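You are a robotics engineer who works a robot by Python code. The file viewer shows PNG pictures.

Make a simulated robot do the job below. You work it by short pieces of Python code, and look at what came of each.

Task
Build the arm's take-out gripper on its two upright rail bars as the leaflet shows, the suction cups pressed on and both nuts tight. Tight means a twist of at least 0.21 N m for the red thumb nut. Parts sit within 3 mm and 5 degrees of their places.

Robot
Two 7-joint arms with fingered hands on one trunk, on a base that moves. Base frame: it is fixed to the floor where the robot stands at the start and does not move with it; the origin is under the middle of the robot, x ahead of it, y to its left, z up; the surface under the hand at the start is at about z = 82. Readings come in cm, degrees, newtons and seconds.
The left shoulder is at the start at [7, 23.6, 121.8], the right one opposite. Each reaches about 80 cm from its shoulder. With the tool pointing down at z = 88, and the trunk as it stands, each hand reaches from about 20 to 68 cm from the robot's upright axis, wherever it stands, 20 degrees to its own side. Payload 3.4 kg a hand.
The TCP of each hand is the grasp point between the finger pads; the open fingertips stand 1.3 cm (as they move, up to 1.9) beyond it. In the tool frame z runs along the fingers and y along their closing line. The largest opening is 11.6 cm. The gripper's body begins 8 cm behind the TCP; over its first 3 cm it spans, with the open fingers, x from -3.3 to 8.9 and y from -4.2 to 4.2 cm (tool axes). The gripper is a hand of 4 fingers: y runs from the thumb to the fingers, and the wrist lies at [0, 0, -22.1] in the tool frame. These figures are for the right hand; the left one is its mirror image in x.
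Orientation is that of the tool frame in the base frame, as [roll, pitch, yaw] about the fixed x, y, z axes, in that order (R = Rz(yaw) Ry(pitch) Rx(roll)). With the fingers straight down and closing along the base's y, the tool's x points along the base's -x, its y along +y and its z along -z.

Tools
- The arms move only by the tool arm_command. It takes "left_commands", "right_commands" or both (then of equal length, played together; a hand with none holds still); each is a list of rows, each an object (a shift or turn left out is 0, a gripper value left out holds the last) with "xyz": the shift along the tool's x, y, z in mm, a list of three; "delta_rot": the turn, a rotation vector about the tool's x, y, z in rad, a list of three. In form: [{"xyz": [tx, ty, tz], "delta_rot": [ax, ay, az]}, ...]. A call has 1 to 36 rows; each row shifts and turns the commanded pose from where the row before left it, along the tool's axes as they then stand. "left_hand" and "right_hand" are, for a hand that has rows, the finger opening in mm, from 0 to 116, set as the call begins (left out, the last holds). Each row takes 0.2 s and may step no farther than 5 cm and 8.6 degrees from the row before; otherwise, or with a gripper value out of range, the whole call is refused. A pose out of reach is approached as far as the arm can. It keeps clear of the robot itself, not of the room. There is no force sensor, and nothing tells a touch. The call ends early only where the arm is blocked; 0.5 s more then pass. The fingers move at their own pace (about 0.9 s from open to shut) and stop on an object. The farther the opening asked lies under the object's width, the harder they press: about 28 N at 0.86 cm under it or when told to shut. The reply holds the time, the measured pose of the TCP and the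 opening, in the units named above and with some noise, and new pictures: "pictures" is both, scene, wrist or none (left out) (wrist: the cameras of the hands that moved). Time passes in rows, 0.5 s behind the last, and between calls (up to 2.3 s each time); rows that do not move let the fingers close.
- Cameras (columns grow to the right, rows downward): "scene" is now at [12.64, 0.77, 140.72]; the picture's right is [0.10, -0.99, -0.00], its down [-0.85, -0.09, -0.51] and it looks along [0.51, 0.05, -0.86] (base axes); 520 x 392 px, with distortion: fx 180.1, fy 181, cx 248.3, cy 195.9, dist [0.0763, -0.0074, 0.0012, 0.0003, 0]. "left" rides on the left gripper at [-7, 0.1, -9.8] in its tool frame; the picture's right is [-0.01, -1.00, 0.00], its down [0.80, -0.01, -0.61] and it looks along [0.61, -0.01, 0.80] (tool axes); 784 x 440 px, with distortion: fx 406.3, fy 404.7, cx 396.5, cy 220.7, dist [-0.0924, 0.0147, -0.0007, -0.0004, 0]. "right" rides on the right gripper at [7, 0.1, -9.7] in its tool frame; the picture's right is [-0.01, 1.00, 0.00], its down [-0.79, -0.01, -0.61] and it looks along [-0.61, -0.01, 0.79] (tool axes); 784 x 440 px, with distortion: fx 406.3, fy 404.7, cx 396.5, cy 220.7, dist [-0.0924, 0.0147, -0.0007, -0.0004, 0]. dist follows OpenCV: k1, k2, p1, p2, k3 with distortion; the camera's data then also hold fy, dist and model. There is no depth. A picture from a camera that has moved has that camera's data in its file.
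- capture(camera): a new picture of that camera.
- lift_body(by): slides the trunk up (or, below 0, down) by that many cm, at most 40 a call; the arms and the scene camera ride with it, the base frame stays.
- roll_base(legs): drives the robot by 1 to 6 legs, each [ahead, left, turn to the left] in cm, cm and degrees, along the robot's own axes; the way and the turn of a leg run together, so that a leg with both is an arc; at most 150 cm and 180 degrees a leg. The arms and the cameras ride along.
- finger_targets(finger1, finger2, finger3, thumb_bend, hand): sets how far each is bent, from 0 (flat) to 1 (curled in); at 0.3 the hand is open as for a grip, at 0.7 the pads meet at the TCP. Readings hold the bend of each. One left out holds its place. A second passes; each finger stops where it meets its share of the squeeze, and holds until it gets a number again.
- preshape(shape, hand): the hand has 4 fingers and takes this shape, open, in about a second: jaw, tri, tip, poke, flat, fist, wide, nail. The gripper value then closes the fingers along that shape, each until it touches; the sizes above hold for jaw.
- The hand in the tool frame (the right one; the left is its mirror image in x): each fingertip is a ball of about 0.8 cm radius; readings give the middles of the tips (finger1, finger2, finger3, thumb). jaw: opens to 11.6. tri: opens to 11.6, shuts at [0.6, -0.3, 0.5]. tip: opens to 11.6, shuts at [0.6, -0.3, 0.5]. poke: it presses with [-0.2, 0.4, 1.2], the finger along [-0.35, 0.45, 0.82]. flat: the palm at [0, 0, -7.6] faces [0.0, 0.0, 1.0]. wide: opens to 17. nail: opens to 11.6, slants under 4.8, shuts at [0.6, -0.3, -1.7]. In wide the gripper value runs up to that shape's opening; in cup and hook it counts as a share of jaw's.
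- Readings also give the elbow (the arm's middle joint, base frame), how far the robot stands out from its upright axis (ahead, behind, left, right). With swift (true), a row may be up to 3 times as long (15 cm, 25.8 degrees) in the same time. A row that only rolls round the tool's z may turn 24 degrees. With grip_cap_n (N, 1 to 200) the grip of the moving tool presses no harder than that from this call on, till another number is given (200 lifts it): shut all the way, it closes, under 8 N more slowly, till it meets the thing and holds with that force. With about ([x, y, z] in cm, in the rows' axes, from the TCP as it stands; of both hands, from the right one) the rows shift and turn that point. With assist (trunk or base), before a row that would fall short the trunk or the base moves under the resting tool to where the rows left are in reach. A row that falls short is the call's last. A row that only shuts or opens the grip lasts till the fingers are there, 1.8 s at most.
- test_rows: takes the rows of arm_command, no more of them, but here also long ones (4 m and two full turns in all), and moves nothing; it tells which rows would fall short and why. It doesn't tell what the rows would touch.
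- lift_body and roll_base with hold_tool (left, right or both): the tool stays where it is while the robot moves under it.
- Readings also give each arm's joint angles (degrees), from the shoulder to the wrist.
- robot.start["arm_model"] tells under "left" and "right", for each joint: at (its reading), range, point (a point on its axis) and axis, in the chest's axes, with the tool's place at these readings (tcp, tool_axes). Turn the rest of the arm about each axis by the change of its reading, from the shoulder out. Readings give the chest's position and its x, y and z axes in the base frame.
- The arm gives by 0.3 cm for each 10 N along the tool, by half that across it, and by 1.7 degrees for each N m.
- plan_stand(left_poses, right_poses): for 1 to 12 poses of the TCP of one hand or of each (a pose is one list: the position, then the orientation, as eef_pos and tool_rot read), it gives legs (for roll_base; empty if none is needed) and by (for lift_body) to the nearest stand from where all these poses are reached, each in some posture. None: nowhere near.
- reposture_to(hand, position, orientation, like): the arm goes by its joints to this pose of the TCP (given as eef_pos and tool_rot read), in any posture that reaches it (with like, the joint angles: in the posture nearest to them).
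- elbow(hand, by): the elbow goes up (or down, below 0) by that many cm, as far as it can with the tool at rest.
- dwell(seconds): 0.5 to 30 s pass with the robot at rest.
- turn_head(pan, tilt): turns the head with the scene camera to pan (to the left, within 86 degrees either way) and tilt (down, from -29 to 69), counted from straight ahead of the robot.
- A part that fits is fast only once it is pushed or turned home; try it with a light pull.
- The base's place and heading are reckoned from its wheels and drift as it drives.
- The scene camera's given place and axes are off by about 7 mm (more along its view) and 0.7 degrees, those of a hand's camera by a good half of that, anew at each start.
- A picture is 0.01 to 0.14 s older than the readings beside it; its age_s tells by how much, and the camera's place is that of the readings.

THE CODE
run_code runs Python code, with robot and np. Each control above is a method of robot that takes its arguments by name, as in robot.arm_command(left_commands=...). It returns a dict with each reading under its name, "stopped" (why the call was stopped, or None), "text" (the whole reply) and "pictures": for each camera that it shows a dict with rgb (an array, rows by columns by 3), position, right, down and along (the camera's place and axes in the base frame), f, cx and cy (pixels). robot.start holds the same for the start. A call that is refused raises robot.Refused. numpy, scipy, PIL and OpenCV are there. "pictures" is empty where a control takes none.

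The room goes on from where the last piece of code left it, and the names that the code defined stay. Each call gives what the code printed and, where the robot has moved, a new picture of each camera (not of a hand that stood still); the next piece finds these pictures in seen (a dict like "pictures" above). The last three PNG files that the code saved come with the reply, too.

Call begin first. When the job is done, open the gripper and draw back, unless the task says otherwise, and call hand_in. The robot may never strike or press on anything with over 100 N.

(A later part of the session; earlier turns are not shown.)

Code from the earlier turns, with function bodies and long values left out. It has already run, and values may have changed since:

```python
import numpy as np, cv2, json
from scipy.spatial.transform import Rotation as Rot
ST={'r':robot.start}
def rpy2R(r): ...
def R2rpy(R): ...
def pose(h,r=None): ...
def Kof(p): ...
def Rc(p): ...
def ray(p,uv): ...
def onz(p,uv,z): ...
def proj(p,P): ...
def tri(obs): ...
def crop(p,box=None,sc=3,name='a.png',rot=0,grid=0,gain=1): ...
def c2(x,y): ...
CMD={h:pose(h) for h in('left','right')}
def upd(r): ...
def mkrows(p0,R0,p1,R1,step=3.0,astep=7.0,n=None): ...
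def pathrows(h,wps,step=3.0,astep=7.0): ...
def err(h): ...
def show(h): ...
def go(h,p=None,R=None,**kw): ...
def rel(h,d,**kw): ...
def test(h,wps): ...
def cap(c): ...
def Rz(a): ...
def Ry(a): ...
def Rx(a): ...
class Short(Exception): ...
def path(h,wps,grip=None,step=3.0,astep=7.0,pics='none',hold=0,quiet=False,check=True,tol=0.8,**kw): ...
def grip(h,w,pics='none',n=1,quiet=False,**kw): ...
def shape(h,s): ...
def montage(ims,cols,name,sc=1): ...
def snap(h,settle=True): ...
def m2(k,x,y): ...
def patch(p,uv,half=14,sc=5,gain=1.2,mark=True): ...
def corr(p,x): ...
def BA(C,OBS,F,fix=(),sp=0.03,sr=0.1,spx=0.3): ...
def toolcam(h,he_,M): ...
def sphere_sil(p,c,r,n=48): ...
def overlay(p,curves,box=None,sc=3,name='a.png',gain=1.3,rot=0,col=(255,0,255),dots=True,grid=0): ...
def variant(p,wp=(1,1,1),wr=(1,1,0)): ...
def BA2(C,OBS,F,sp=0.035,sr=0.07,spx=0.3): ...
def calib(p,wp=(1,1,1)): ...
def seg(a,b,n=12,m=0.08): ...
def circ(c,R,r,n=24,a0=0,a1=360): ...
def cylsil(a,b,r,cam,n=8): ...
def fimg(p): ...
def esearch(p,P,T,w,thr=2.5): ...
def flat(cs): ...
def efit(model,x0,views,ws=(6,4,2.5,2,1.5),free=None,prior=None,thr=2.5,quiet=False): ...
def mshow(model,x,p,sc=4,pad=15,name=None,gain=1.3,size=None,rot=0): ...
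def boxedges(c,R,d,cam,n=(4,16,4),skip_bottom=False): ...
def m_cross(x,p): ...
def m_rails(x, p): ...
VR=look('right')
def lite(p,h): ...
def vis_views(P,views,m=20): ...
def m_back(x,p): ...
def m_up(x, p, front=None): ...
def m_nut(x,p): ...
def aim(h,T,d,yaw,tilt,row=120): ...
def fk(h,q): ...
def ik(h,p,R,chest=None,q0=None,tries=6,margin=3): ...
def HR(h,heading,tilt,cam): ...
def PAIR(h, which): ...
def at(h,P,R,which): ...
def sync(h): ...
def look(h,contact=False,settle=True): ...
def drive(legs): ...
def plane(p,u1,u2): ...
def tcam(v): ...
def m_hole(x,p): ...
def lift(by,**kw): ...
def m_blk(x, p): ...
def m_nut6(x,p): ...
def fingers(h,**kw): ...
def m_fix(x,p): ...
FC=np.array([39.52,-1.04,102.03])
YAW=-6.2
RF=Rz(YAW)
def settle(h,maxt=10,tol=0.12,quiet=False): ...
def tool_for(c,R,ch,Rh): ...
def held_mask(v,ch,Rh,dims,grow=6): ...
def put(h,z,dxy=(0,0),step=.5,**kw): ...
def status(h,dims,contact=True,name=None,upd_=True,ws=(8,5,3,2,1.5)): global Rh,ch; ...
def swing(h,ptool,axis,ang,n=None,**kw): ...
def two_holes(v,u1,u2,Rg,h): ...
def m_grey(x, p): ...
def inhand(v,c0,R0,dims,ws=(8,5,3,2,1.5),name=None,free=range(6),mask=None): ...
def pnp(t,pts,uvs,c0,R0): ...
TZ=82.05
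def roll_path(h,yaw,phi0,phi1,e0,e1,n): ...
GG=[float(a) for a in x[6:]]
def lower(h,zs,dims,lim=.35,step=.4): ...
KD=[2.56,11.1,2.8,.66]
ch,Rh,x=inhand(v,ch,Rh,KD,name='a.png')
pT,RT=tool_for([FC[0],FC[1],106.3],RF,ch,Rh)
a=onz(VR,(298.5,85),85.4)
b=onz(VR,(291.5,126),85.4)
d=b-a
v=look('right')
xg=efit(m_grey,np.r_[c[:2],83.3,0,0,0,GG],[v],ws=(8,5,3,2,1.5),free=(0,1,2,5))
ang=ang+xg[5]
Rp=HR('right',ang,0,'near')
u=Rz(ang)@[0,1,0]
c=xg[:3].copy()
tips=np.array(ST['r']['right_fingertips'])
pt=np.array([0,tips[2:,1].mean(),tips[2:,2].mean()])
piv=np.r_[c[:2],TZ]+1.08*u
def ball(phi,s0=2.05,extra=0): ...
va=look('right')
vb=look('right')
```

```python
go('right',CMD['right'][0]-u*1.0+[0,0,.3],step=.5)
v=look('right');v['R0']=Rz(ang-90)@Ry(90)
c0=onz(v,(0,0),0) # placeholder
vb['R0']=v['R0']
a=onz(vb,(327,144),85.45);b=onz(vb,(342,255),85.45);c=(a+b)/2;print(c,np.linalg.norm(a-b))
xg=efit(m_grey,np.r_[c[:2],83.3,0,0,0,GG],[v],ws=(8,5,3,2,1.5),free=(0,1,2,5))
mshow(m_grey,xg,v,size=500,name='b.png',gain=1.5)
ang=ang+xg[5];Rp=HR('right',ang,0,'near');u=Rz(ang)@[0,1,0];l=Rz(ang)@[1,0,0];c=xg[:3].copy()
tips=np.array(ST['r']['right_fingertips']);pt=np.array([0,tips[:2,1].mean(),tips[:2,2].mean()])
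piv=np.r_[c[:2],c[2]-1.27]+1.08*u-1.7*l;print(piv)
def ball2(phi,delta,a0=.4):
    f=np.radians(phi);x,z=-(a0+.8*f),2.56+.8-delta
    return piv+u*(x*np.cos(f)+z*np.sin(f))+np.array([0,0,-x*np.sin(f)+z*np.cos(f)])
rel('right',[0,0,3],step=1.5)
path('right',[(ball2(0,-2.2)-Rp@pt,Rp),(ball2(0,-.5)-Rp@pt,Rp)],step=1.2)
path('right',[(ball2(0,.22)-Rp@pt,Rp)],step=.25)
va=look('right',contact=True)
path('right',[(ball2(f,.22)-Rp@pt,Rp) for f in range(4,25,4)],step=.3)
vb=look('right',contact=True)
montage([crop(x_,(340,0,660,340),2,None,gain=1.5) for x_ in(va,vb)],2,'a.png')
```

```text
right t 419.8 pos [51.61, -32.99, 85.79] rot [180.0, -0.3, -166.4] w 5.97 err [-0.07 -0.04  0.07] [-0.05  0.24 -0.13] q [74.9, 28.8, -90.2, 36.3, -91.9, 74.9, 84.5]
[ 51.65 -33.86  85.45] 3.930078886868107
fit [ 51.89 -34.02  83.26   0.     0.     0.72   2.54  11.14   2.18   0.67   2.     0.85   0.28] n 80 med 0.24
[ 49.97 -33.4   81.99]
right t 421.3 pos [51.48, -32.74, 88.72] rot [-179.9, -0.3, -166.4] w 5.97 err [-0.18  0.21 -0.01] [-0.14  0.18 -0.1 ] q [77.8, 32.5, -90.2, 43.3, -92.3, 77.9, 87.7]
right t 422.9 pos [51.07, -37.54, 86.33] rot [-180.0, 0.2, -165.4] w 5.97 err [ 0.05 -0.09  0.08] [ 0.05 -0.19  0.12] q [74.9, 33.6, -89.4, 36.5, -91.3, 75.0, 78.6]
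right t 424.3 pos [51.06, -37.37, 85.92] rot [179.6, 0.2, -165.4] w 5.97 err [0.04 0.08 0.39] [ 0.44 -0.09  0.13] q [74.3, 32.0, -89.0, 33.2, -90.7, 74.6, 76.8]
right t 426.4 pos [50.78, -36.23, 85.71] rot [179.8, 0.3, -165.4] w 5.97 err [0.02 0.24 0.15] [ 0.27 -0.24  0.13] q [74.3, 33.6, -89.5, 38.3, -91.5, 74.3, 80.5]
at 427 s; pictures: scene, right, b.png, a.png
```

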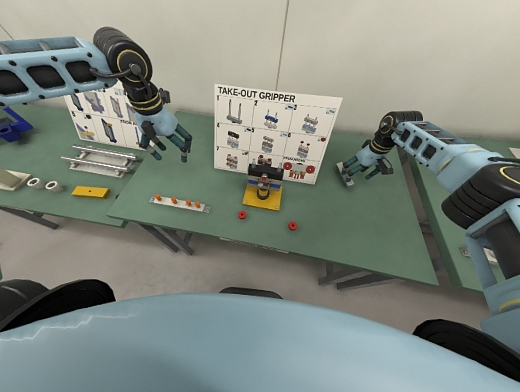

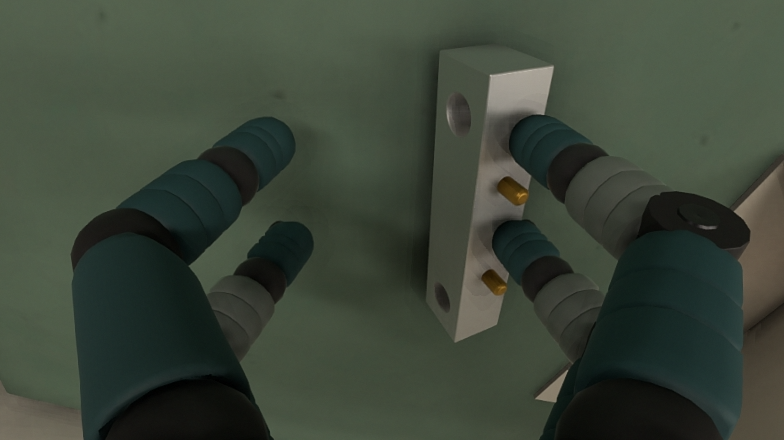

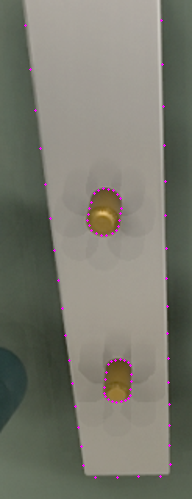

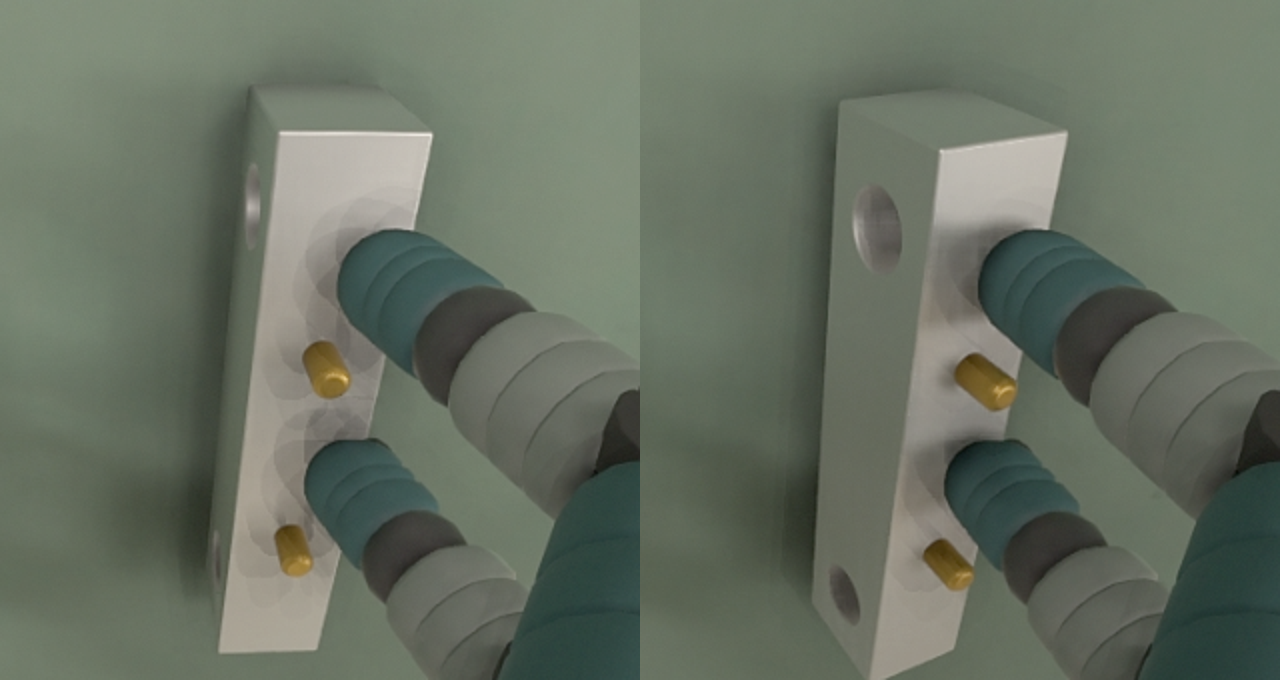

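```python
dl=lambda f:np.interp(f,[24,36,48,60,90],[.22,.12,0,-.1,-.3])
path('right',[(ball2(f,dl(f))-Rp@pt,Rp) for f in range(28,89,4)],step=.3)
rel('right',u*.5,step=.3)
v=look('right')
```

```text
right t 430.7 pos [50.09, -33.46, 84.14] rot [180.0, 0.2, -165.4] w 5.97 err [ 0.07  0.12 -0.01] [ 0.05 -0.19  0.12] q [72.9, 34.3, -90.5, 45.2, -93.1, 72.4, 87.1]
right t 431.6 pos [49.79, -33.14, 84.2] rot [180.0, 0.2, -165.5] w 5.97 err [-0.1  -0.04  0.05] [ 0.05 -0.19  0.02] q [72.9, 34.8, -90.7, 46.8, -93.4, 72.4, 88.4]
at 432 s; pictures: scene, right
```

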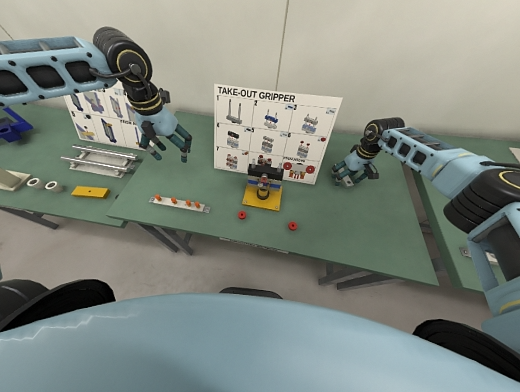

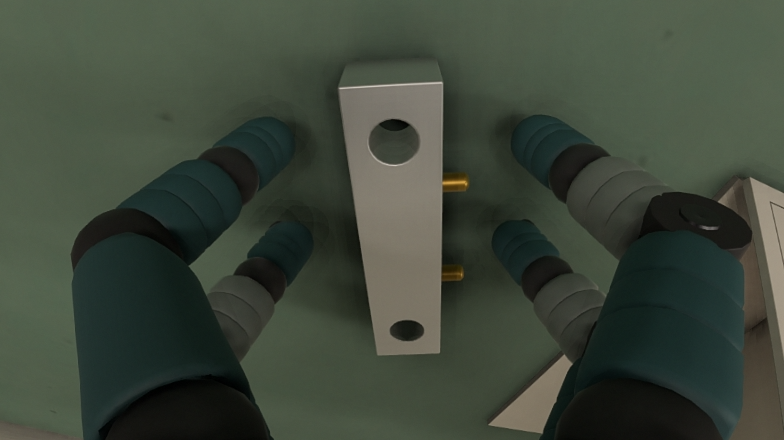

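```python
a=onz(v,(394,142),84.18);b=onz(v,(407,330),84.18);c=(a+b)/2;d=b-a;yg=np.degrees(np.arctan2(-d[0],d[1]));print(c,np.linalg.norm(d),yg,'front',Rz(yg)@[-1,0,0])
v['R0']=Rz(yg)
xg=efit(m_grey,np.r_[c[:2],83.1,0,0,0,GG],[v],ws=(6,4,3,2,1.5),free=(0,1,2,5))
yg+=xg[5];Rp=HR('right',yg+90,0,'near');l=Rz(yg+90)@[1,0,0]
go('right',np.r_[xg[:2],83.62]-1.6*l,Rp,step=.4,hold=1)
grip('right',0);settle('right',quiet=True);print(ST['r']['right_fingertips'])
v=look('right',contact=True);ch=v['tR'].T@(xg[:3]-v['tp']);Rh=v['tR'].T@Rz(yg);print(ch)
ch,Rh,x=inhand(v,ch,Rh,GG)
rel('right',[0,0,2],step=.5)
v=look('right');ch,Rh,x=inhand(v,ch,Rh,GG,name='a.png');print(R2rpy(v['tR']@Rh))
```

```text
[ 51.49 -32.73  84.18] 7.888237339933551 -72.46394818507574 front [-0.3   0.95  0.  ]
fit [ 51.59 -32.71  83.02   0.     0.    -0.18   2.54  11.14   2.18   0.67   2.     0.85   0.28] n 95 med 0.57
right t 433.9 pos [50.09, -33.13, 83.63] rot [-180.0, 0.1, -162.6] w 5.97 err [0.02 0.06 0.01] [ 0.03 -0.1   0.05] q [72.4, 33.3, -90.5, 44.1, -93.0, 72.1, 84.2]
right w 2.38 bend [0.64, 0.64, 0.63, 0.61] tips [[1.88, 1.79, 0.37], [-1.9, 1.69, 0.42], [-1.94, -1.8, 0.42], [1.86, -1.75, 0.24]] err [-0.08 -0.02 -0.1 ] [ 0.03 -0.1   0.05]
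[[1.88, 1.79, 0.37], [-1.9, 1.69, 0.42], [-1.94, -1.8, 0.42], [1.86, -1.75, 0.24]]
[-1.67 -0.05  0.51]
fit [-1.62 -0.04  0.53  0.24  0.45 -0.02  2.54 11.14  2.18  0.67  2.    0.85  0.28] n 93 med 0.43
right t 439.4 pos [50.11, -33.15, 85.48] rot [-180.0, 0.0, -162.6] w 2.37 err [ 0.04  0.04 -0.14] [-0.   -0.    0.05] q [74.3, 35.2, -90.4, 47.6, -93.2, 74.2, 85.7]
fit [-1.62 -0.04  0.55  0.37  0.19  0.04  2.54 11.14  2.18  0.67  2.    0.85  0.28] n 92 med 0.37
[ -0.72  -0.61 -72.65]
at 440 s; pictures: scene, right, a.png
```

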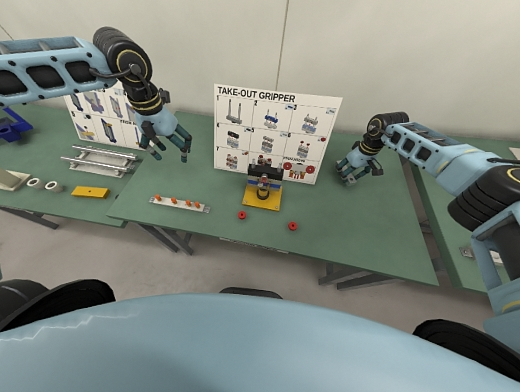

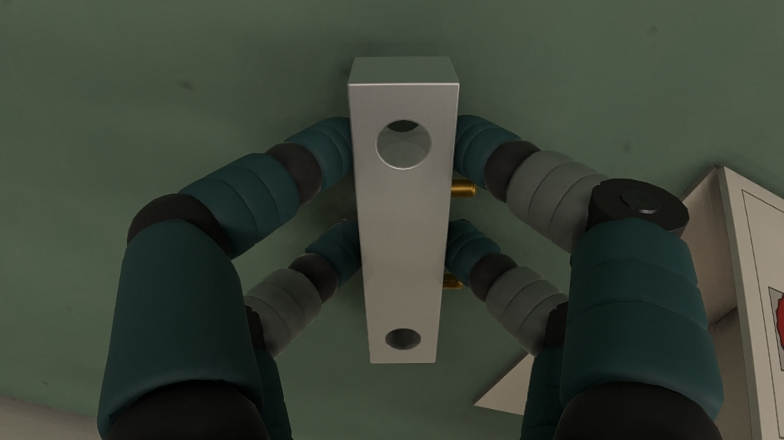

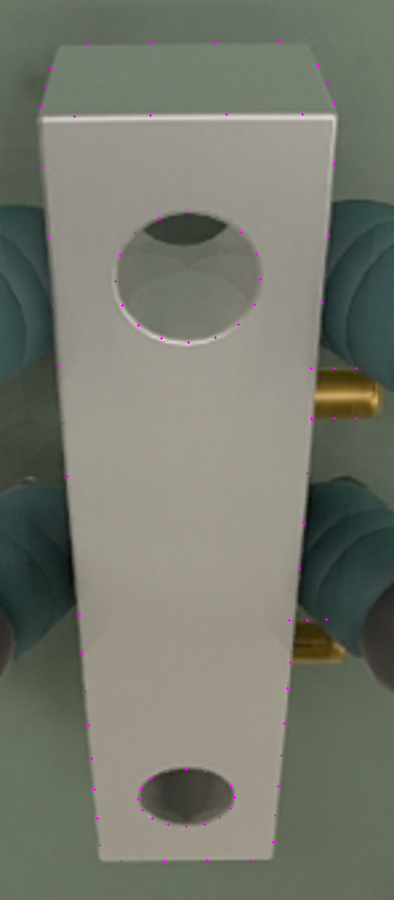

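```python
pT,RT=tool_for([FC[0],FC[1],106.0],RF,ch,Rh)
path('right',[([46,-34,96],None),([38,-26,106],HR('right',50,0,'near')),(pT,RT)],step=2.5,astep=7)
v=status('right',GG,contact=False,ws=(4,3,2,1.5))
put('right',103.8,step=1)
v=status('right',GG,contact=False,ws=(3,2,1.5))
v=lower('right',(102.0,100.6,99.7,99.2),GG)
```

```text
right t 445.0 pos [39.26, -2.73, 106.5] rot [179.4, 0.7, -96.2] w 2.4 err [-0.05 -0.08 -0.03] [-0.   -0.01 -0.01] q [93.8, 18.8, -84.5, 84.5, -86.4, 96.4, 72.6]
fit [-1.65 -0.05  0.59  0.13  0.01 -0.09  2.54 11.14  2.18  0.67  2.    0.85  0.28] n 96 med 0.25
block rel fixture [ -0.07  -0.04 105.92] [ 0.19 -0.26  0.06] hand err [-0.04 -0.13 -0.1 ] [ 0.15 -0.1  -0.01]
right t 447.5 pos [39.22, -2.66, 104.34] rot [179.4, 0.8, -96.2] w 2.4 err [-0.08  0.02 -0.03] [ 0.07 -0.14  0.08] q [91.8, 19.1, -85.8, 85.2, -88.0, 94.3, 72.7]
fit [-1.65 -0.05  0.6   0.04 -0.    0.01  2.54 11.14  2.18  0.67  2.    0.85  0.28] n 94 med 0.26
block rel fixture [ -0.07   0.01 103.77] [ 0.06 -0.13  0.04] hand err [-0.06  0.02 -0.01] [ 0.06 -0.13  0.07]
fit [-1.65 -0.06  0.59 -0.06 -0.08  0.08  2.54 11.14  2.18  0.67  2.    0.85  0.28] n 96 med 0.27
block rel fixture [ -0.07  -0.05 102.1 ] [ 0.15 -0.12 -0.02] hand err [ 0.   -0.09 -0.04] [ 0.07 -0.18  0.07]
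fit [-1.65 -0.06  0.6  -0.27 -0.05  0.08  2.54 11.14  2.18  0.67  2.    0.85  0.28] n 96 med 0.28
block rel fixture [ -0.02  -0.01 100.55] [ 0.15  0.17 -0.  ] hand err [ 0.07 -0.01 -0.14] [ 0.08 -0.08  0.07]
fit [-1.64 -0.06  0.59 -0.32  0.08  0.06  2.54 11.14  2.18  0.67  2.    0.85  0.28] n 93 med 0.3
block rel fixture [ 0.04  0.   99.67] [-0.01  0.21  0.03] hand err [ 0.1  -0.08 -0.11] [ 0.08 -0.08  0.07]
fit [-1.65 -0.06  0.58 -0.22  0.26  0.06  2.54 11.14  2.18  0.67  2.    0.85  0.28] n 95 med 0.28
block rel fixture [-0.02  0.03 99.38] [-0.17  0.05 -0.  ] hand err [-0.01 -0.03  0.15] [ 0.07 -0.18  0.07]
at 455 s; pictures: scene, right
```

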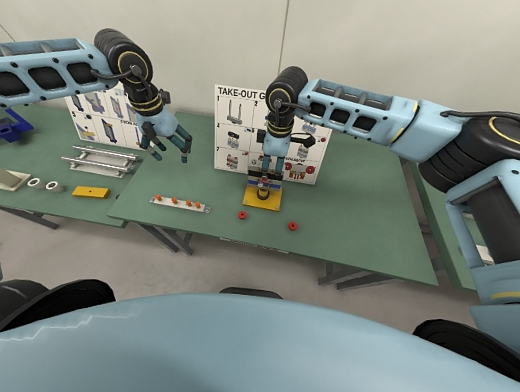

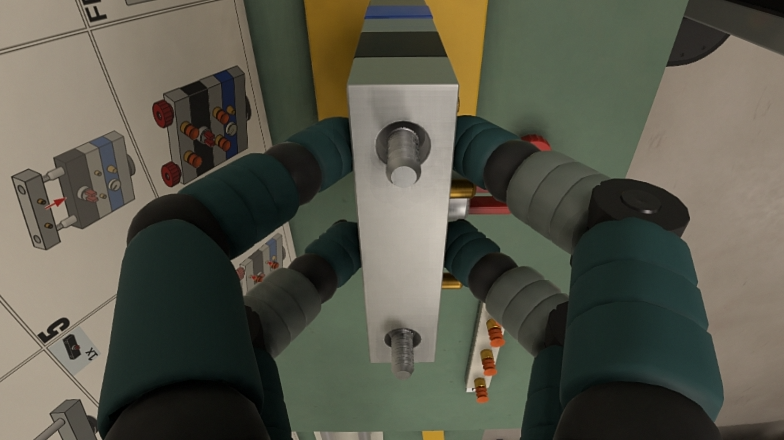

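```python
grip('right',56);settle('right',quiet=True)
rel('right',[0,0,3],step=1);rel('right',[0,0,4],step=2)
path('right',[([33,-14,107],None),([29,-16,100],HR('right',60,0,'near'))])
grip('left',116)
Tg=np.array([38.3,-1,97.])
for hd in(-45,-30,-20):
  for tilt in(35,45):
    p,R=aim('left',Tg,21,hd,tilt,row=170);print(hd,tilt,p,test('left',[([30,20,104],HR('left',-100,0,'near')),([28,14,102],HR('left',hd,20,'near')),(p,R)]).split('\n')[0][:200])
print(ST['r']['left_joint angles'])
```

```text
right w 5.55 bend [0.51, 0.51, 0.51, 0.51] tips [[1.96, 3.59, 0.36], [-1.86, 3.57, 0.55], [-1.87, -3.62, 0.47], [1.92, -3.59, 0.53]] err [-0.09 -0.09  0.09] [ 0.17 -0.19  0.07]
right t 458.4 pos [39.39, -2.6, 102.76] rot [179.4, 0.9, -96.2] w 5.55 err [ 0.09  0.09 -0.02] [ 0.17 -0.19  0.07] q [90.3, 19.1, -86.6, 85.1, -89.3, 92.7, 72.5]
right t 459.5 pos [39.24, -2.74, 106.83] rot [179.4, 0.9, -96.2] w 5.55 err [-0.06 -0.05  0.05] [ 0.17 -0.19  0.07] q [93.9, 18.7, -84.1, 84.2, -86.3, 96.8, 72.4]
right t 461.8 pos [28.8, -16.22, 99.87] rot [-179.9, 0.0, -119.9] w 5.55 err [-0.2  -0.22 -0.13] [-0.05 -0.09  0.1 ] q [85.3, 54.0, -86.4, 124.8, -92.6, 91.4, 100.8]
left w 11.54 bend [0.3, 0.3, 0.3, 0.31] tips [[-1.89, 6.5, 0.5], [1.95, 6.58, 0.4], [1.88, -6.54, 0.55], [-1.91, -6.65, 0.5]] err [0.01 0.12 0.24] [-0.2 -0.2 -0.2]
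-45 35 [ 32.84   4.45 101.79] every row is in reach
-45 45 [ 32.34   4.96 100.38] every row is in reach
-30 35 [ 31.62   2.85 101.79] every row is in reach
-30 45 [ 31.     3.21 100.38] every row is in reach
-20 35 [ 31.05   1.63 101.79] every row is in reach
-20 45 [ 30.38   1.88 100.38] every row is in reach
[114.3, 55.7, -113.7, 102.8, -77.6, 83.7, -46.9]
at 463 s; pictures: scene, right, left
```

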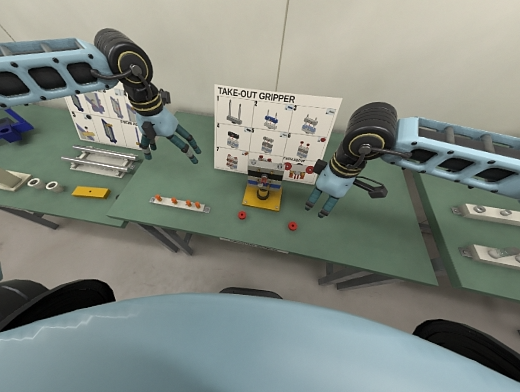

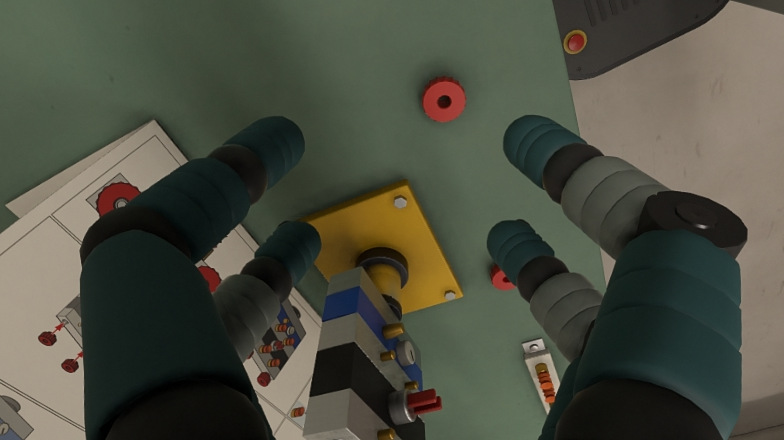

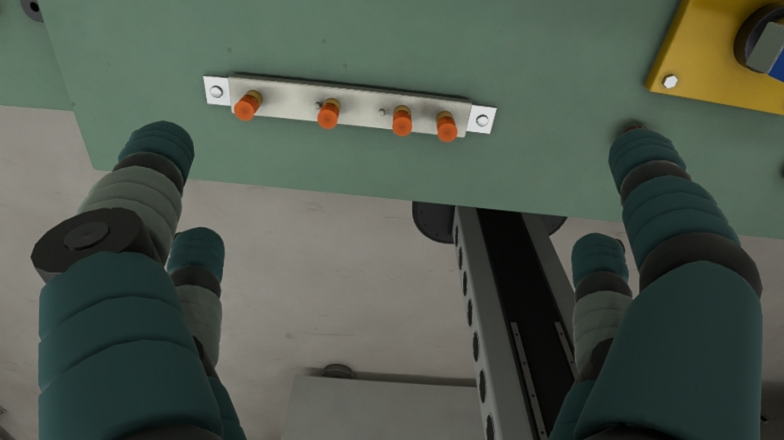

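```python
pO,RO=aim('left',[39,-1,99.5],24,-40,42,row=190);print(pO)
path('left',[([30,22,104],HR('left',-100,0,'near')),([27,15,103],HR('left',-40,20,'near')),(pO,RO)])
vo=look('left')
def m_stack(x,p):
    # x: fixture x,y,z(rail tips),yaw, then tops of cross, blue, grey, black, grey
    R=Rz(x[3]);o=[];cam=p['position']
    for z in x[4:9]:
        c=np.array([x[0],x[1],z]);o+=[seg(c+R@[-1.28,-5.5,0],c+R@[-1.28,5.5,0],14)+(True,),seg(c+R@[-1.28,5.53,0],c+R@[1.28,5.53,0],4)+((cam-c)@R[:,1]>7,),seg(c+R@[-1.28,-5.53,0],c+R@[1.28,-5.53,0],4)+((cam-c)@R[:,1]<-7,)]
    c=np.array([x[0],x[1],0])
    for s in(-1,1):
        o+=[seg(c+R@[-1.28,5.53*s,x[4]],c+R@[-1.28,5.53*s,x[8]],14)+(True,),seg(c+R@[1.28,5.53*s,x[4]],c+R@[1.28,5.53*s,x[8]],14)+((cam-c)@R[:,1]*s>7,)]
        t=c+R@[0,4*s,x[2]];o+=cylsil(t-[0,0,.2],t-[0,0,1.2],.39,cam,5)+[circ(t,np.eye(3),.28,12)+(True,)]
    return o
xs=efit(m_stack,np.r_[FC,YAW,91.0,93.15,95.3,98.15,100.35],[vo],ws=(5,3,2,1.5))
mshow(m_stack,xs,vo,size=1000,name='a.png',rot=180,pad=25)
```

```text
[ 30.23   6.32 103.1 ]
Traceback (most recent call last):
  File "code77", line 3, in <module>
    path('left',[([30,22,104],HR('left',-100,0,'near')),([27,15,103],HR('left',-40,20,'near')),(pO,RO)])
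    ~~~~^^^^^^^^^^^^^^^^^^^^^^^^^^^^^^^^^^^^^^^^^^^^^^^^^^^^^^^^^^^^^^^^^^^^^^^^^^^^^^^^^^^^^^^^^^^^^^^^
  File "code9", line 9, in path
    if 'every row is in reach' not in t: raise Short('not moved: '+t)
                                         ^^^^^^^^^^^^^^^^^^^^^^^^^^^^
Short: not moved: left hand would fall short: row 5 (row 5: joint 4 at its end (1 is at the shoulder); short by 4.9 cm and 12.0 degrees; the last pose is in reach with the trunk moved by 5.0 cm; with assist the robot looks for a place from which the rows are in reach)
left fingertips at the last pose, as now bent (base frame): [[25.1, 2.1, 101.6], [27.2, 0.2, 104.1], [35.7, 10.3, 104.1], [33.6, 12.1, 101.5]]
at 463 s; pictures: scene
```

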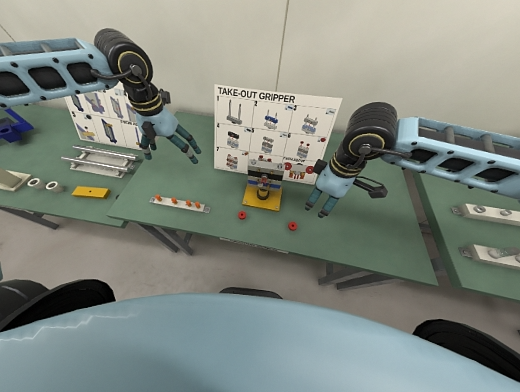

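```python
def m_stack(x,p):
    R=Rz(x[3]);o=[];cam=p['position']
    for z in x[4:9]:
        c=np.array([x[0],x[1],z]);o+=[seg(c+R@[-1.28,-5.5,0],c+R@[-1.28,5.5,0],14)+(True,),seg(c+R@[-1.28,5.53,0],c+R@[1.28,5.53,0],4)+((cam-c)@R[:,1]>7,),seg(c+R@[-1.28,-5.53,0],c+R@[1.28,-5.53,0],4)+((cam-c)@R[:,1]<-7,)]
    c=np.array([x[0],x[1],0])
    for s in(-1,1):
        o+=[seg(c+R@[-1.28,5.53*s,x[4]],c+R@[-1.28,5.53*s,x[8]],14)+(True,),seg(c+R@[1.28,5.53*s,x[4]],c+R@[1.28,5.53*s,x[8]],14)+((cam-c)@R[:,1]*s>7,)]
        t=c+R@[0,4*s,x[2]];o+=cylsil(t-[0,0,.2],t-[0,0,1.2],.39,cam,5)+[circ(t,np.eye(3),.28,12)+(True,)]
    return o
for hd,tilt in((-45,38),(-52,40),(-60,40)):
    pO,RO=aim('left',[39,-1,98.5],23,hd,tilt,row=190)
    w=[([34,22,104],HR('left',-110,0,'near')),([33,14,103],HR('left',hd,20,'near')),(pO,RO)]
    t=test('left',w);print(hd,pO,t[:300])
    if 'every row' in t: break
path('left',w)
vo=look('left')
xs=efit(m_stack,np.r_[FC,YAW,91.0,93.15,95.3,98.15,100.35],[vo],ws=(5,3,2,1.5))
mshow(m_stack,xs,vo,size=1000,name='a.png',rot=180,pad=25)
```

```text
-45 [ 31.77   6.2  102.56] every row is in reach
left fingertips at the last pose, as now bent (base frame): [[26.2, 2.5, 101.1], [28.3, 0.3, 103.4], [37.6, 9.6, 103.4], [35.5, 11.7, 101.1]]
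left t 467.9 pos [31.89, 6.28, 102.91] rot [179.9, -37.9, -44.9] w 11.54 err [0.12 0.08 0.35] [0.01 0.13 0.04] q [112.8, 54.1, -117.7, 138.7, -117.6, 46.1, 141.3]
fit [ 39.57  -1.03 101.84  -6.28  91.09  93.19  95.42  98.36 100.48] n 167 med 0.26
at 468 s; pictures: scene, left, a.png
```

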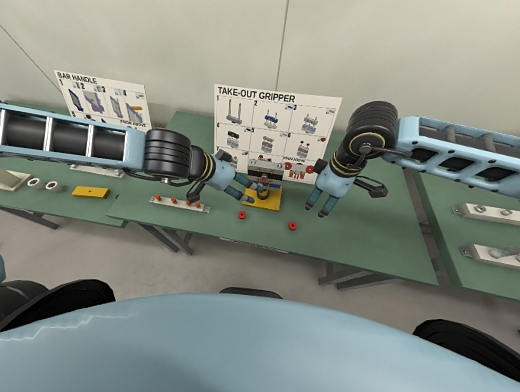

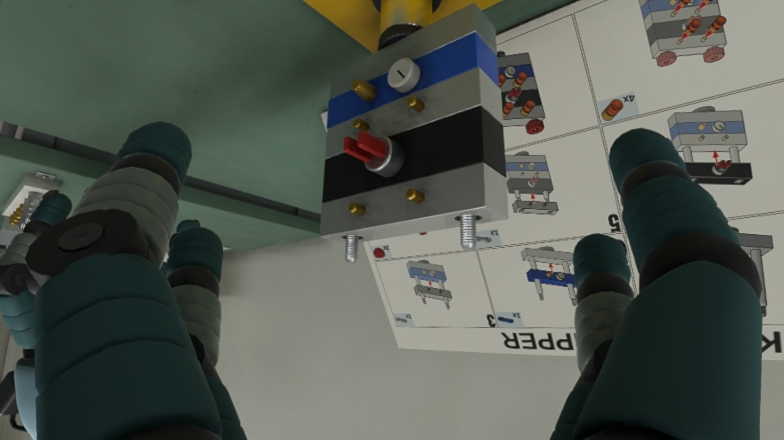

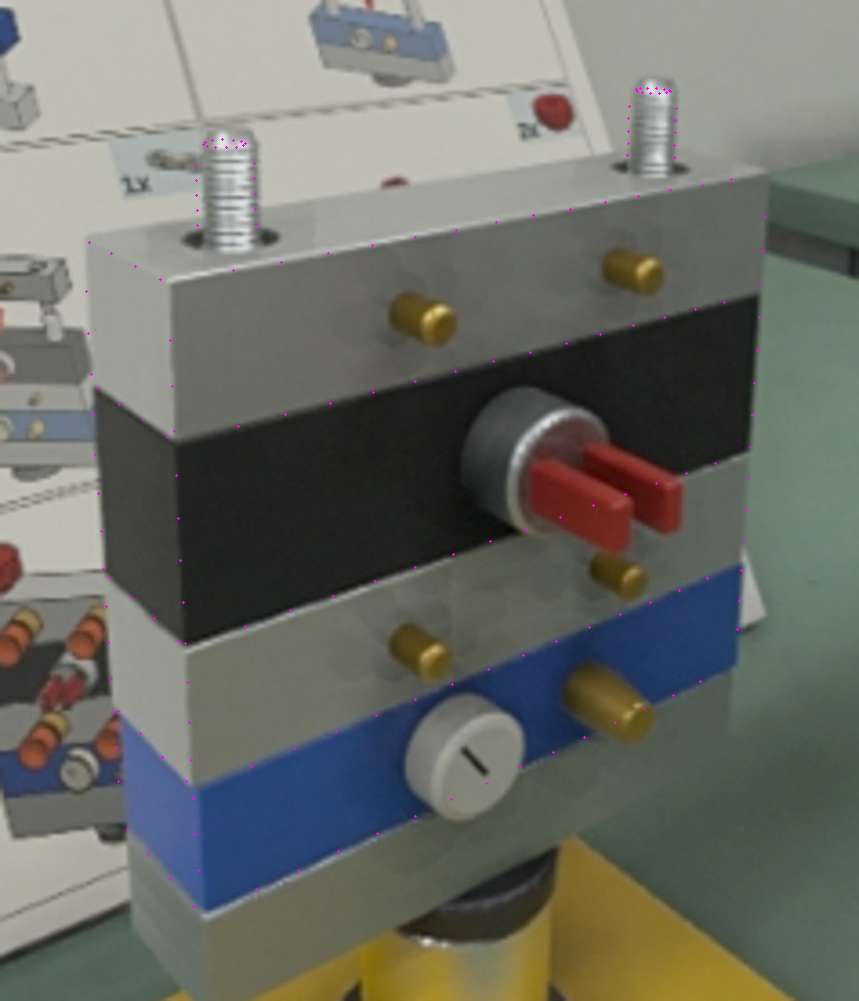

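```python
Rn=HR('right',60,0,'near')
go('right',[27.4,-11.5,88],Rn,grip=36)
v=look('right')
def find_red(v,box):
    im=v['rgb'][box[1]:box[3],box[0]:box[2]].astype(int);m=(im[...,0]>1.6*im[...,1])&(im[...,0]>25)
    ys,xs_=np.nonzero(m);return xs_.mean()+box[0],ys.mean()+box[1]
u0=find_red(v,(320,40,480,260));print(u0)
c=onz(v,u0,83.2)
n=efit(m_nut,np.r_[c[:2],83.5,1.43,.435],[v],ws=(8,5,3,2,1.5),free=(0,1,2))
mshow(m_nut,n,v,size=400,name='a.png')
go('right',np.r_[n[:2],85.3],Rn,step=1)
v=look('right');n=efit(m_nut,n,[v],ws=(5,3,2,1.5),free=(0,1,2))
print(ST['r']['right_fingertips'])
```

```text
right t 470.8 pos [27.48, -11.33, 88.11] rot [-179.9, 0.0, -119.8] w 3.54 err [0.08 0.17 0.11] [-0.05 -0.09  0.2 ] q [73.7, 42.9, -96.8, 118.8, -109.6, 80.4, 108.3]
(np.float64(382.17202469661487), np.float64(125.42367468596977))
fit [ 27.89 -12.06  83.24   1.43   0.43] n 42 med 0.25
right t 472.5 pos [27.91, -12.14, 85.26] rot [-179.9, 0.0, -119.8] w 3.54 err [ 0.02 -0.08 -0.04] [-0.05 -0.09  0.2 ] q [71.0, 42.9, -98.4, 115.6, -112.4, 77.3, 106.3]
fit [ 27.9  -11.98  83.28   1.43   0.43] n 41 med 0.29
[[1.87, 2.59, 0.5], [-1.9, 2.59, 0.52], [-1.91, -2.58, 0.51], [1.93, -2.65, 0.51]]
at 473 s; pictures: scene, right, a.png
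```

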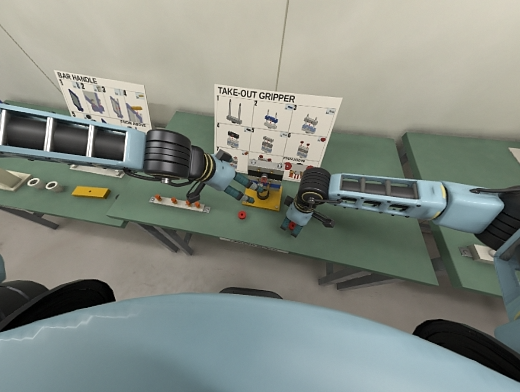

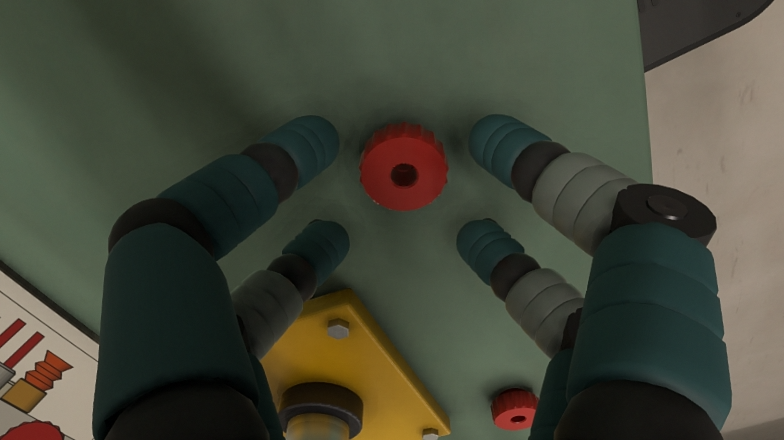

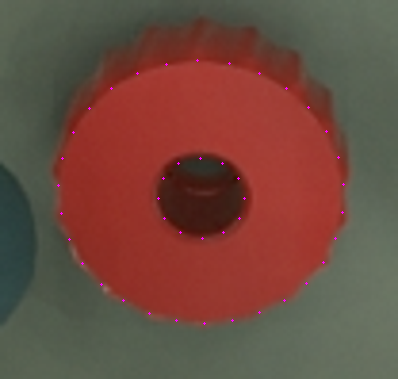

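```python
vA=v
Rn=HR('right',150,0,'near')
go('right',np.r_[n[:2],85.3],Rn,astep=8)
vB=look('right')
n=efit(m_nut,np.r_[n[:2]-[.05,.1],83.45,1.41,.45],[vA,vB],ws=(6,4,3,2,1.5))
go('right',np.r_[n[:2],83.42],Rn,step=.5,hold=1)
grip('right',16,grip_cap_n=6);settle('right')
v0=look('right',contact=True)
grip('right',6);settle('right')
v1=look('right',contact=True)
montage([crop(x_,(280,90,530,300),3,None,gain=1.6) for x_ in(v0,v1)],2,'a.png')
```

```text
right t 476.0 pos [27.93, -12.1, 85.32] rot [179.9, -0.1, -29.8] w 3.54 err [ 0.03 -0.12  0.02] [-0.14 -0.04  0.2 ] q [79.5, 41.3, -107.4, 115.6, -108.6, 72.0, 18.6]
fit [ 27.83 -12.12  83.54   1.4    0.42] n 82 med 0.27
right t 477.8 pos [27.9, -12.2, 83.34] rot [179.9, -0.1, -29.9] w 3.54 err [ 0.07 -0.08 -0.08] [-0.14 -0.04  0.1 ] q [77.4, 40.7, -108.5, 113.8, -110.7, 70.2, 18.5]
right w 1.69 bend [0.63, 0.64, 0.64, 0.64] tips [[1.86, 1.83, 0.54], [-1.92, 1.71, 0.5], [-1.84, -1.72, 0.49], [1.9, -1.65, 0.46]] err [ 0.08 -0.1  -0.05] [-0.14 -0.04  0.1 ]
   480.3 [ 1.58  1.71 -1.55 -1.54] [0.54 0.5  0.49 0.53] 1.52
   481.1 [ 1.58  1.61 -1.55 -1.54] [0.54 0.43 0.49 0.53] 1.51
   481.9 [ 1.58  1.61 -1.55 -1.54] [0.54 0.43 0.49 0.53] 1.51
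right w 0.61 bend [0.71, 0.7, 0.71, 0.68] tips [[1.97, 0.6, 0.29], [-1.89, 0.76, 0.32], [-1.95, -0.61, 0.28], [1.92, -0.93, 0.4]] err [ 0.09 -0.11 -0.12] [-0.14 -0.04  0.1 ]
   484.5 [ 0.76  1.05 -0.71 -1.02] [0.4  0.39 0.44 0.39] 0.61
   485.3 [ 0.78  1.11 -0.77 -1.08] [0.41 0.36 0.41 0.52] 0.52
   486.1 [ 0.88  1.11 -0.87 -1.09] [0.38 0.36 0.52 0.54] 0.52
   486.9 [ 0.85  1.11 -0.87 -1.09] [0.56 0.36 0.52 0.54] 0.51
   487.7 [ 0.85  1.11 -0.87 -1.09] [0.56 0.36 0.52 0.54] 0.51
   488.5 [ 0.85  1.11 -0.87 -1.09] [0.56 0.36 0.52 0.54] 0.51
at 489 s; pictures: scene, right, a.png
```

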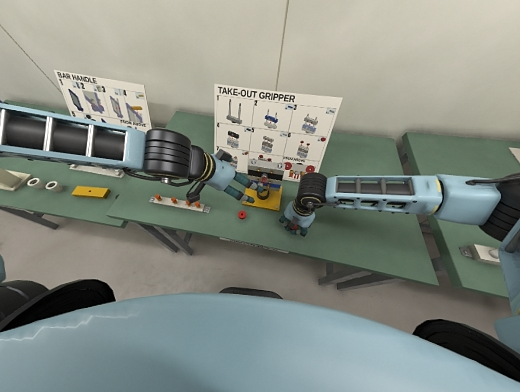

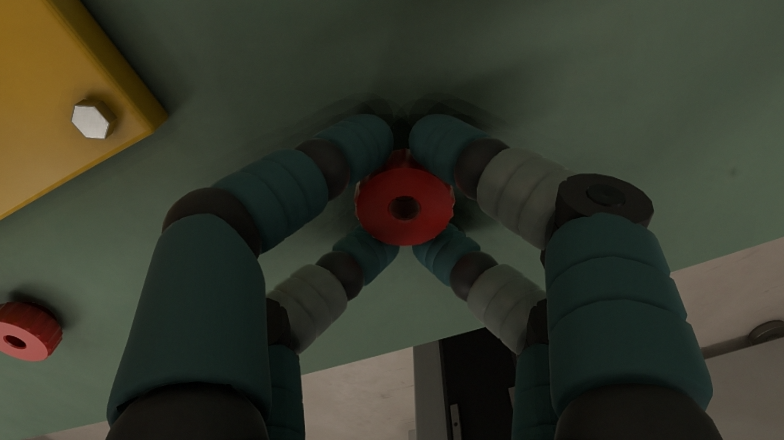

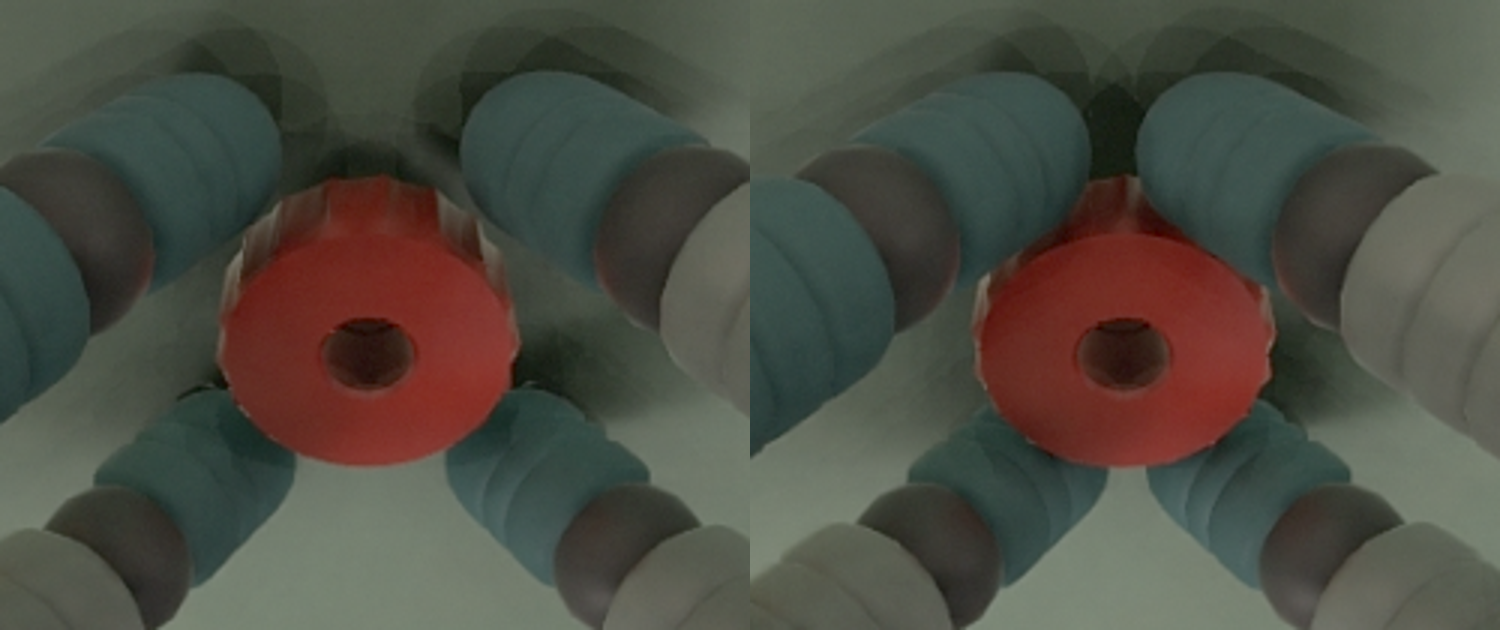

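```python
def m_nut6(x,p):
    R=Rot.from_euler('xy',x[3:5],degrees=True).as_matrix();c=np.array(x[:3])
    return [circ(c,R,.43,16)+(True,),circ(c,R,1.40,40)+(True,)]
def nut_in(v,x0,name=None,ws=(5,3,2,1.5),free=range(5)):
    t=tcam(v);x=efit(m_nut6,x0,[t],ws=ws,thr=1.5,free=free)
    if name: mshow(m_nut6,x,t,size=450,gain=1.7,name=name,pad=20)
    return x
x0=np.r_[v1['tR'].T@(n[:3]-v1['tp']),0,0];print(x0)
xa=nut_in(v0,x0);xb_=nut_in(v1,xa)
rel('right',[0,0,1.6],step=.4)
v=look('right');xn=nut_in(v,xb_);print(ST['r']['right_fingertips'])
RAIL={'R':FC+RF@[0,-4,0],'L':FC+RF@[0,4,0]};print(RAIL)
```

```text
[-0.02 -0.1  -0.11  0.    0.  ]
fit [ 0.18 -0.05 -0.28 -0.3   2.32] n 53 med 0.34
fit [ 0.09  0.02 -0.14  0.41 -0.35] n 54 med 0.39
right t 490.2 pos [27.77, -12.23, 84.85] rot [179.9, -0.1, -29.9] w 0.51 err [-0.06 -0.11 -0.17] [-0.14 -0.04  0.1 ] q [78.9, 41.6, -107.4, 115.5, -109.1, 71.8, 18.4]
fit [ 0.14 -0.   -0.17  0.55 -0.25] n 56 med 0.32
[[1.94, 1.03, 0.47], [-1.9, 1.11, 0.36], [-1.89, -0.87, 0.52], [1.89, -1.09, 0.54]]
{'R': array([ 39.09,  -5.02, 102.03]), 'L': array([ 39.95,   2.94, 102.03])}
at 491 s; pictures: scene, right
```

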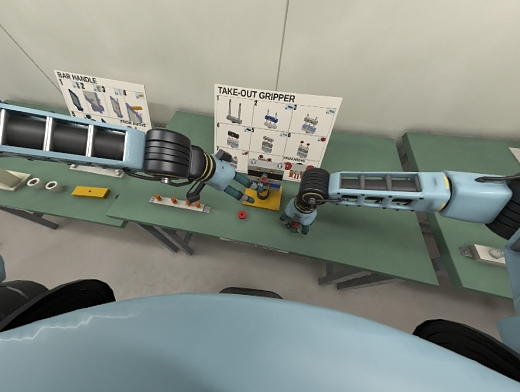

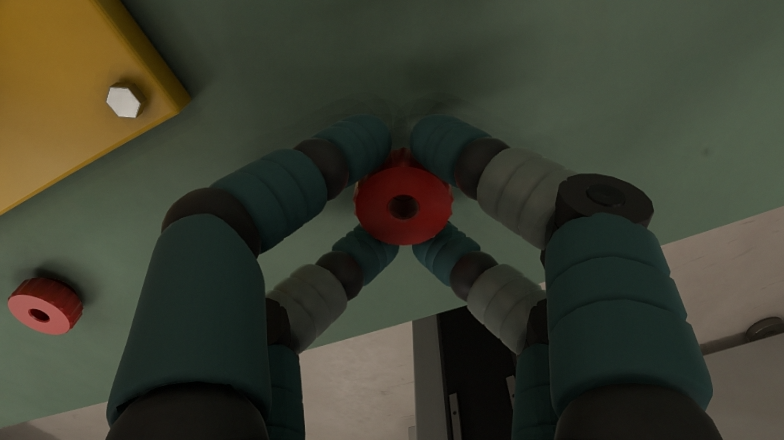

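```python
def HV(h,hd): return HR(h,hd,0,'near')
nt=np.array([0.07,0,-0.1])
def over(h,rail,z,hd,off=(0,0)):
    R=HV(h,hd);return np.r_[RAIL[rail][:2]+np.array(off)-(R@nt)[:2],z],R
path('right',[([28,-13,96],None),([32,-11,106],HV('right',220)),over('right','R',106,300)],step=2.5,astep=7)
v=look('right');xn=nut_in(v,xn,name='a.png')
go('right',*over('right','R',104.2,300),step=.6)
v=look('right');vo=look('left')
def obs_view(vo,rail,name=None,w=45,sc=8,marks=()):
    u=proj(vo,RAIL[rail]);return overlay(vo,list(marks),box=(u[0]-w,u[1]-w,u[0]+w,u[1]+w),sc=sc,name=name,gain=1.5,rot=180)
cn=v['tp']+v['tR']@nt
obs_view(vo,'R','b.png',w=55,marks=[circ(cn,np.eye(3),1.45)[0],circ(cn-[0,0,1.45],np.eye(3),1.45)[0],circ(RAIL['R'],np.eye(3),.28,8)[0]])
```

```text
right t 496.7 pos [39.16, -5.07, 106.03] rot [179.6, 0.3, 119.8] w 0.51 err [0.04 0.01 0.03] [-0.06 -0.5  -0.2 ] q [96.0, 23.0, -87.5, 88.4, -85.1, 94.9, -144.0]
fit [ 0.07  0.02 -0.06  0.62 -0.22] n 56 med 0.38
right t 498.7 pos [39.09, -5.17, 104.19] rot [-179.9, 0.1, 119.9] w 0.51 err [-0.03 -0.09 -0.01] [-0.14  0.04 -0.1 ] q [94.3, 22.9, -88.5, 88.4, -86.2, 93.4, -144.1]
at 500 s; pictures: scene, right, a.png, b.png
```

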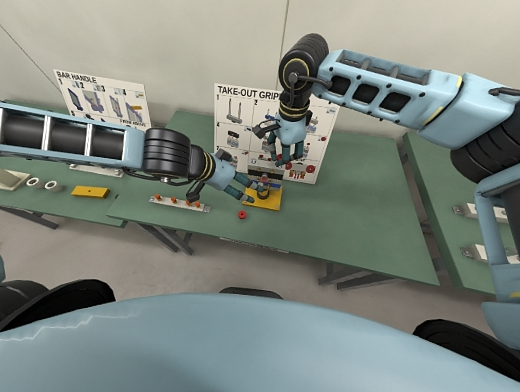

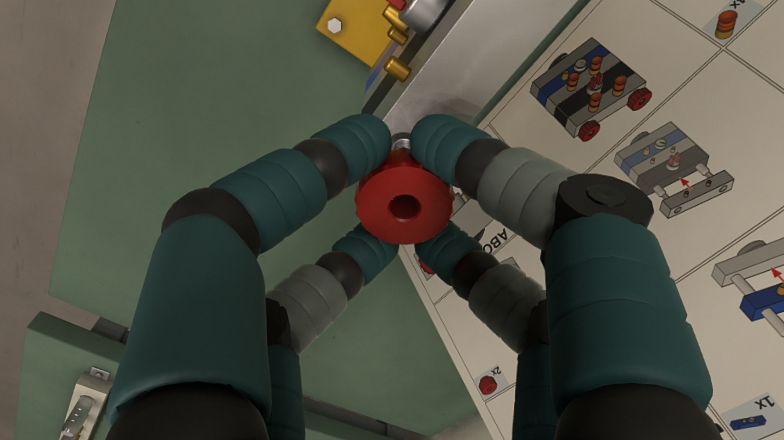

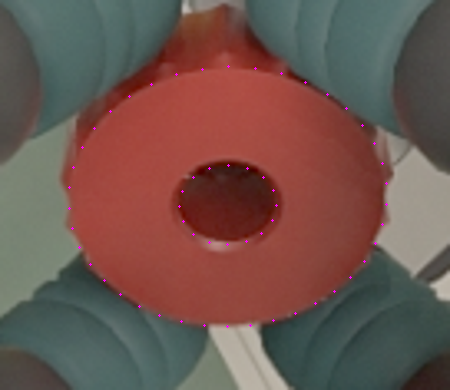

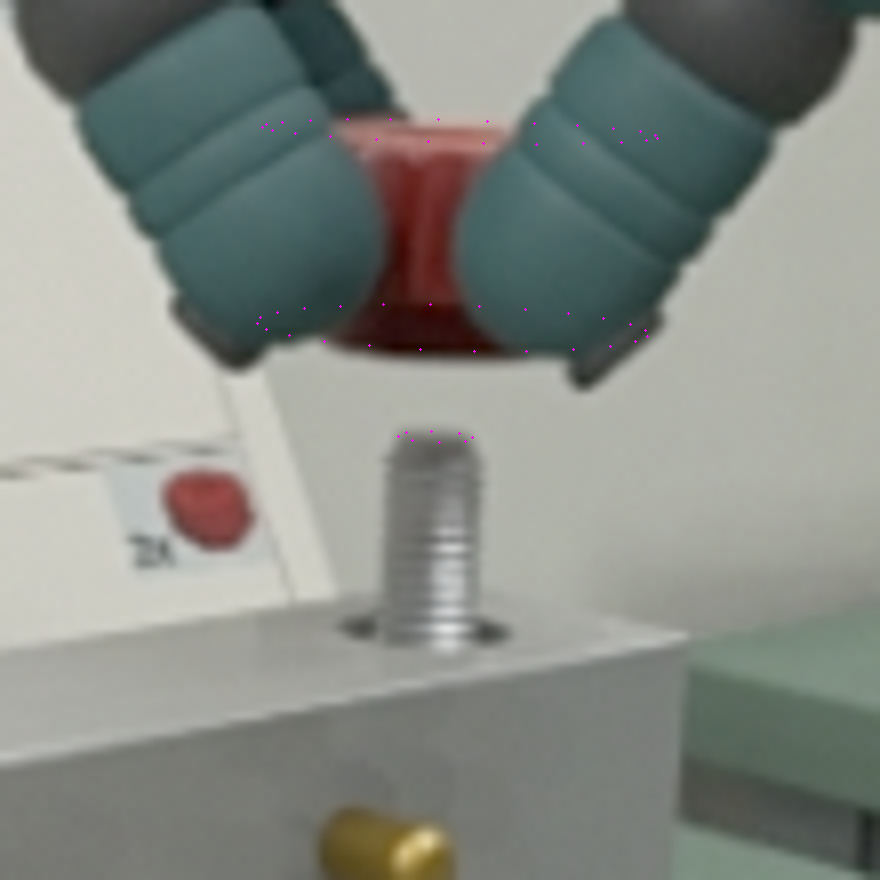

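```python
ims=[]
for z in(103.45,103.1):
    go('right',*over('right','R',z,300),step=.2,hold=1)
    v=look('right',contact=True);vo=look('left',settle=False);xn=nut_in(v,xn)
    ims.append(obs_view(vo,'R',None,w=40,sc=8))
montage(ims,2,'b.png')
```

```text
right t 500.8 pos [39.17, -5.07, 103.36] rot [-179.9, 0.1, 119.9] w 0.51 err [ 0.05  0.01 -0.09] [-0.14  0.04 -0.1 ] q [93.6, 23.0, -89.0, 88.3, -86.8, 92.7, -144.2]
fit [ 0.07  0.01 -0.07  0.44  0.04] n 56 med 0.37
right t 502.1 pos [39.17, -5.13, 103.03] rot [-179.9, 0.1, 119.9] w 0.48 err [ 0.05 -0.05 -0.07] [-0.14  0.04 -0.1 ] q [93.3, 23.0, -89.1, 88.3, -87.1, 92.4, -144.3]
fit [ 0.05  0.01 -0.03  1.3  -0.17] n 56 med 0.3
at 503 s; pictures: scene, right, b.png
```

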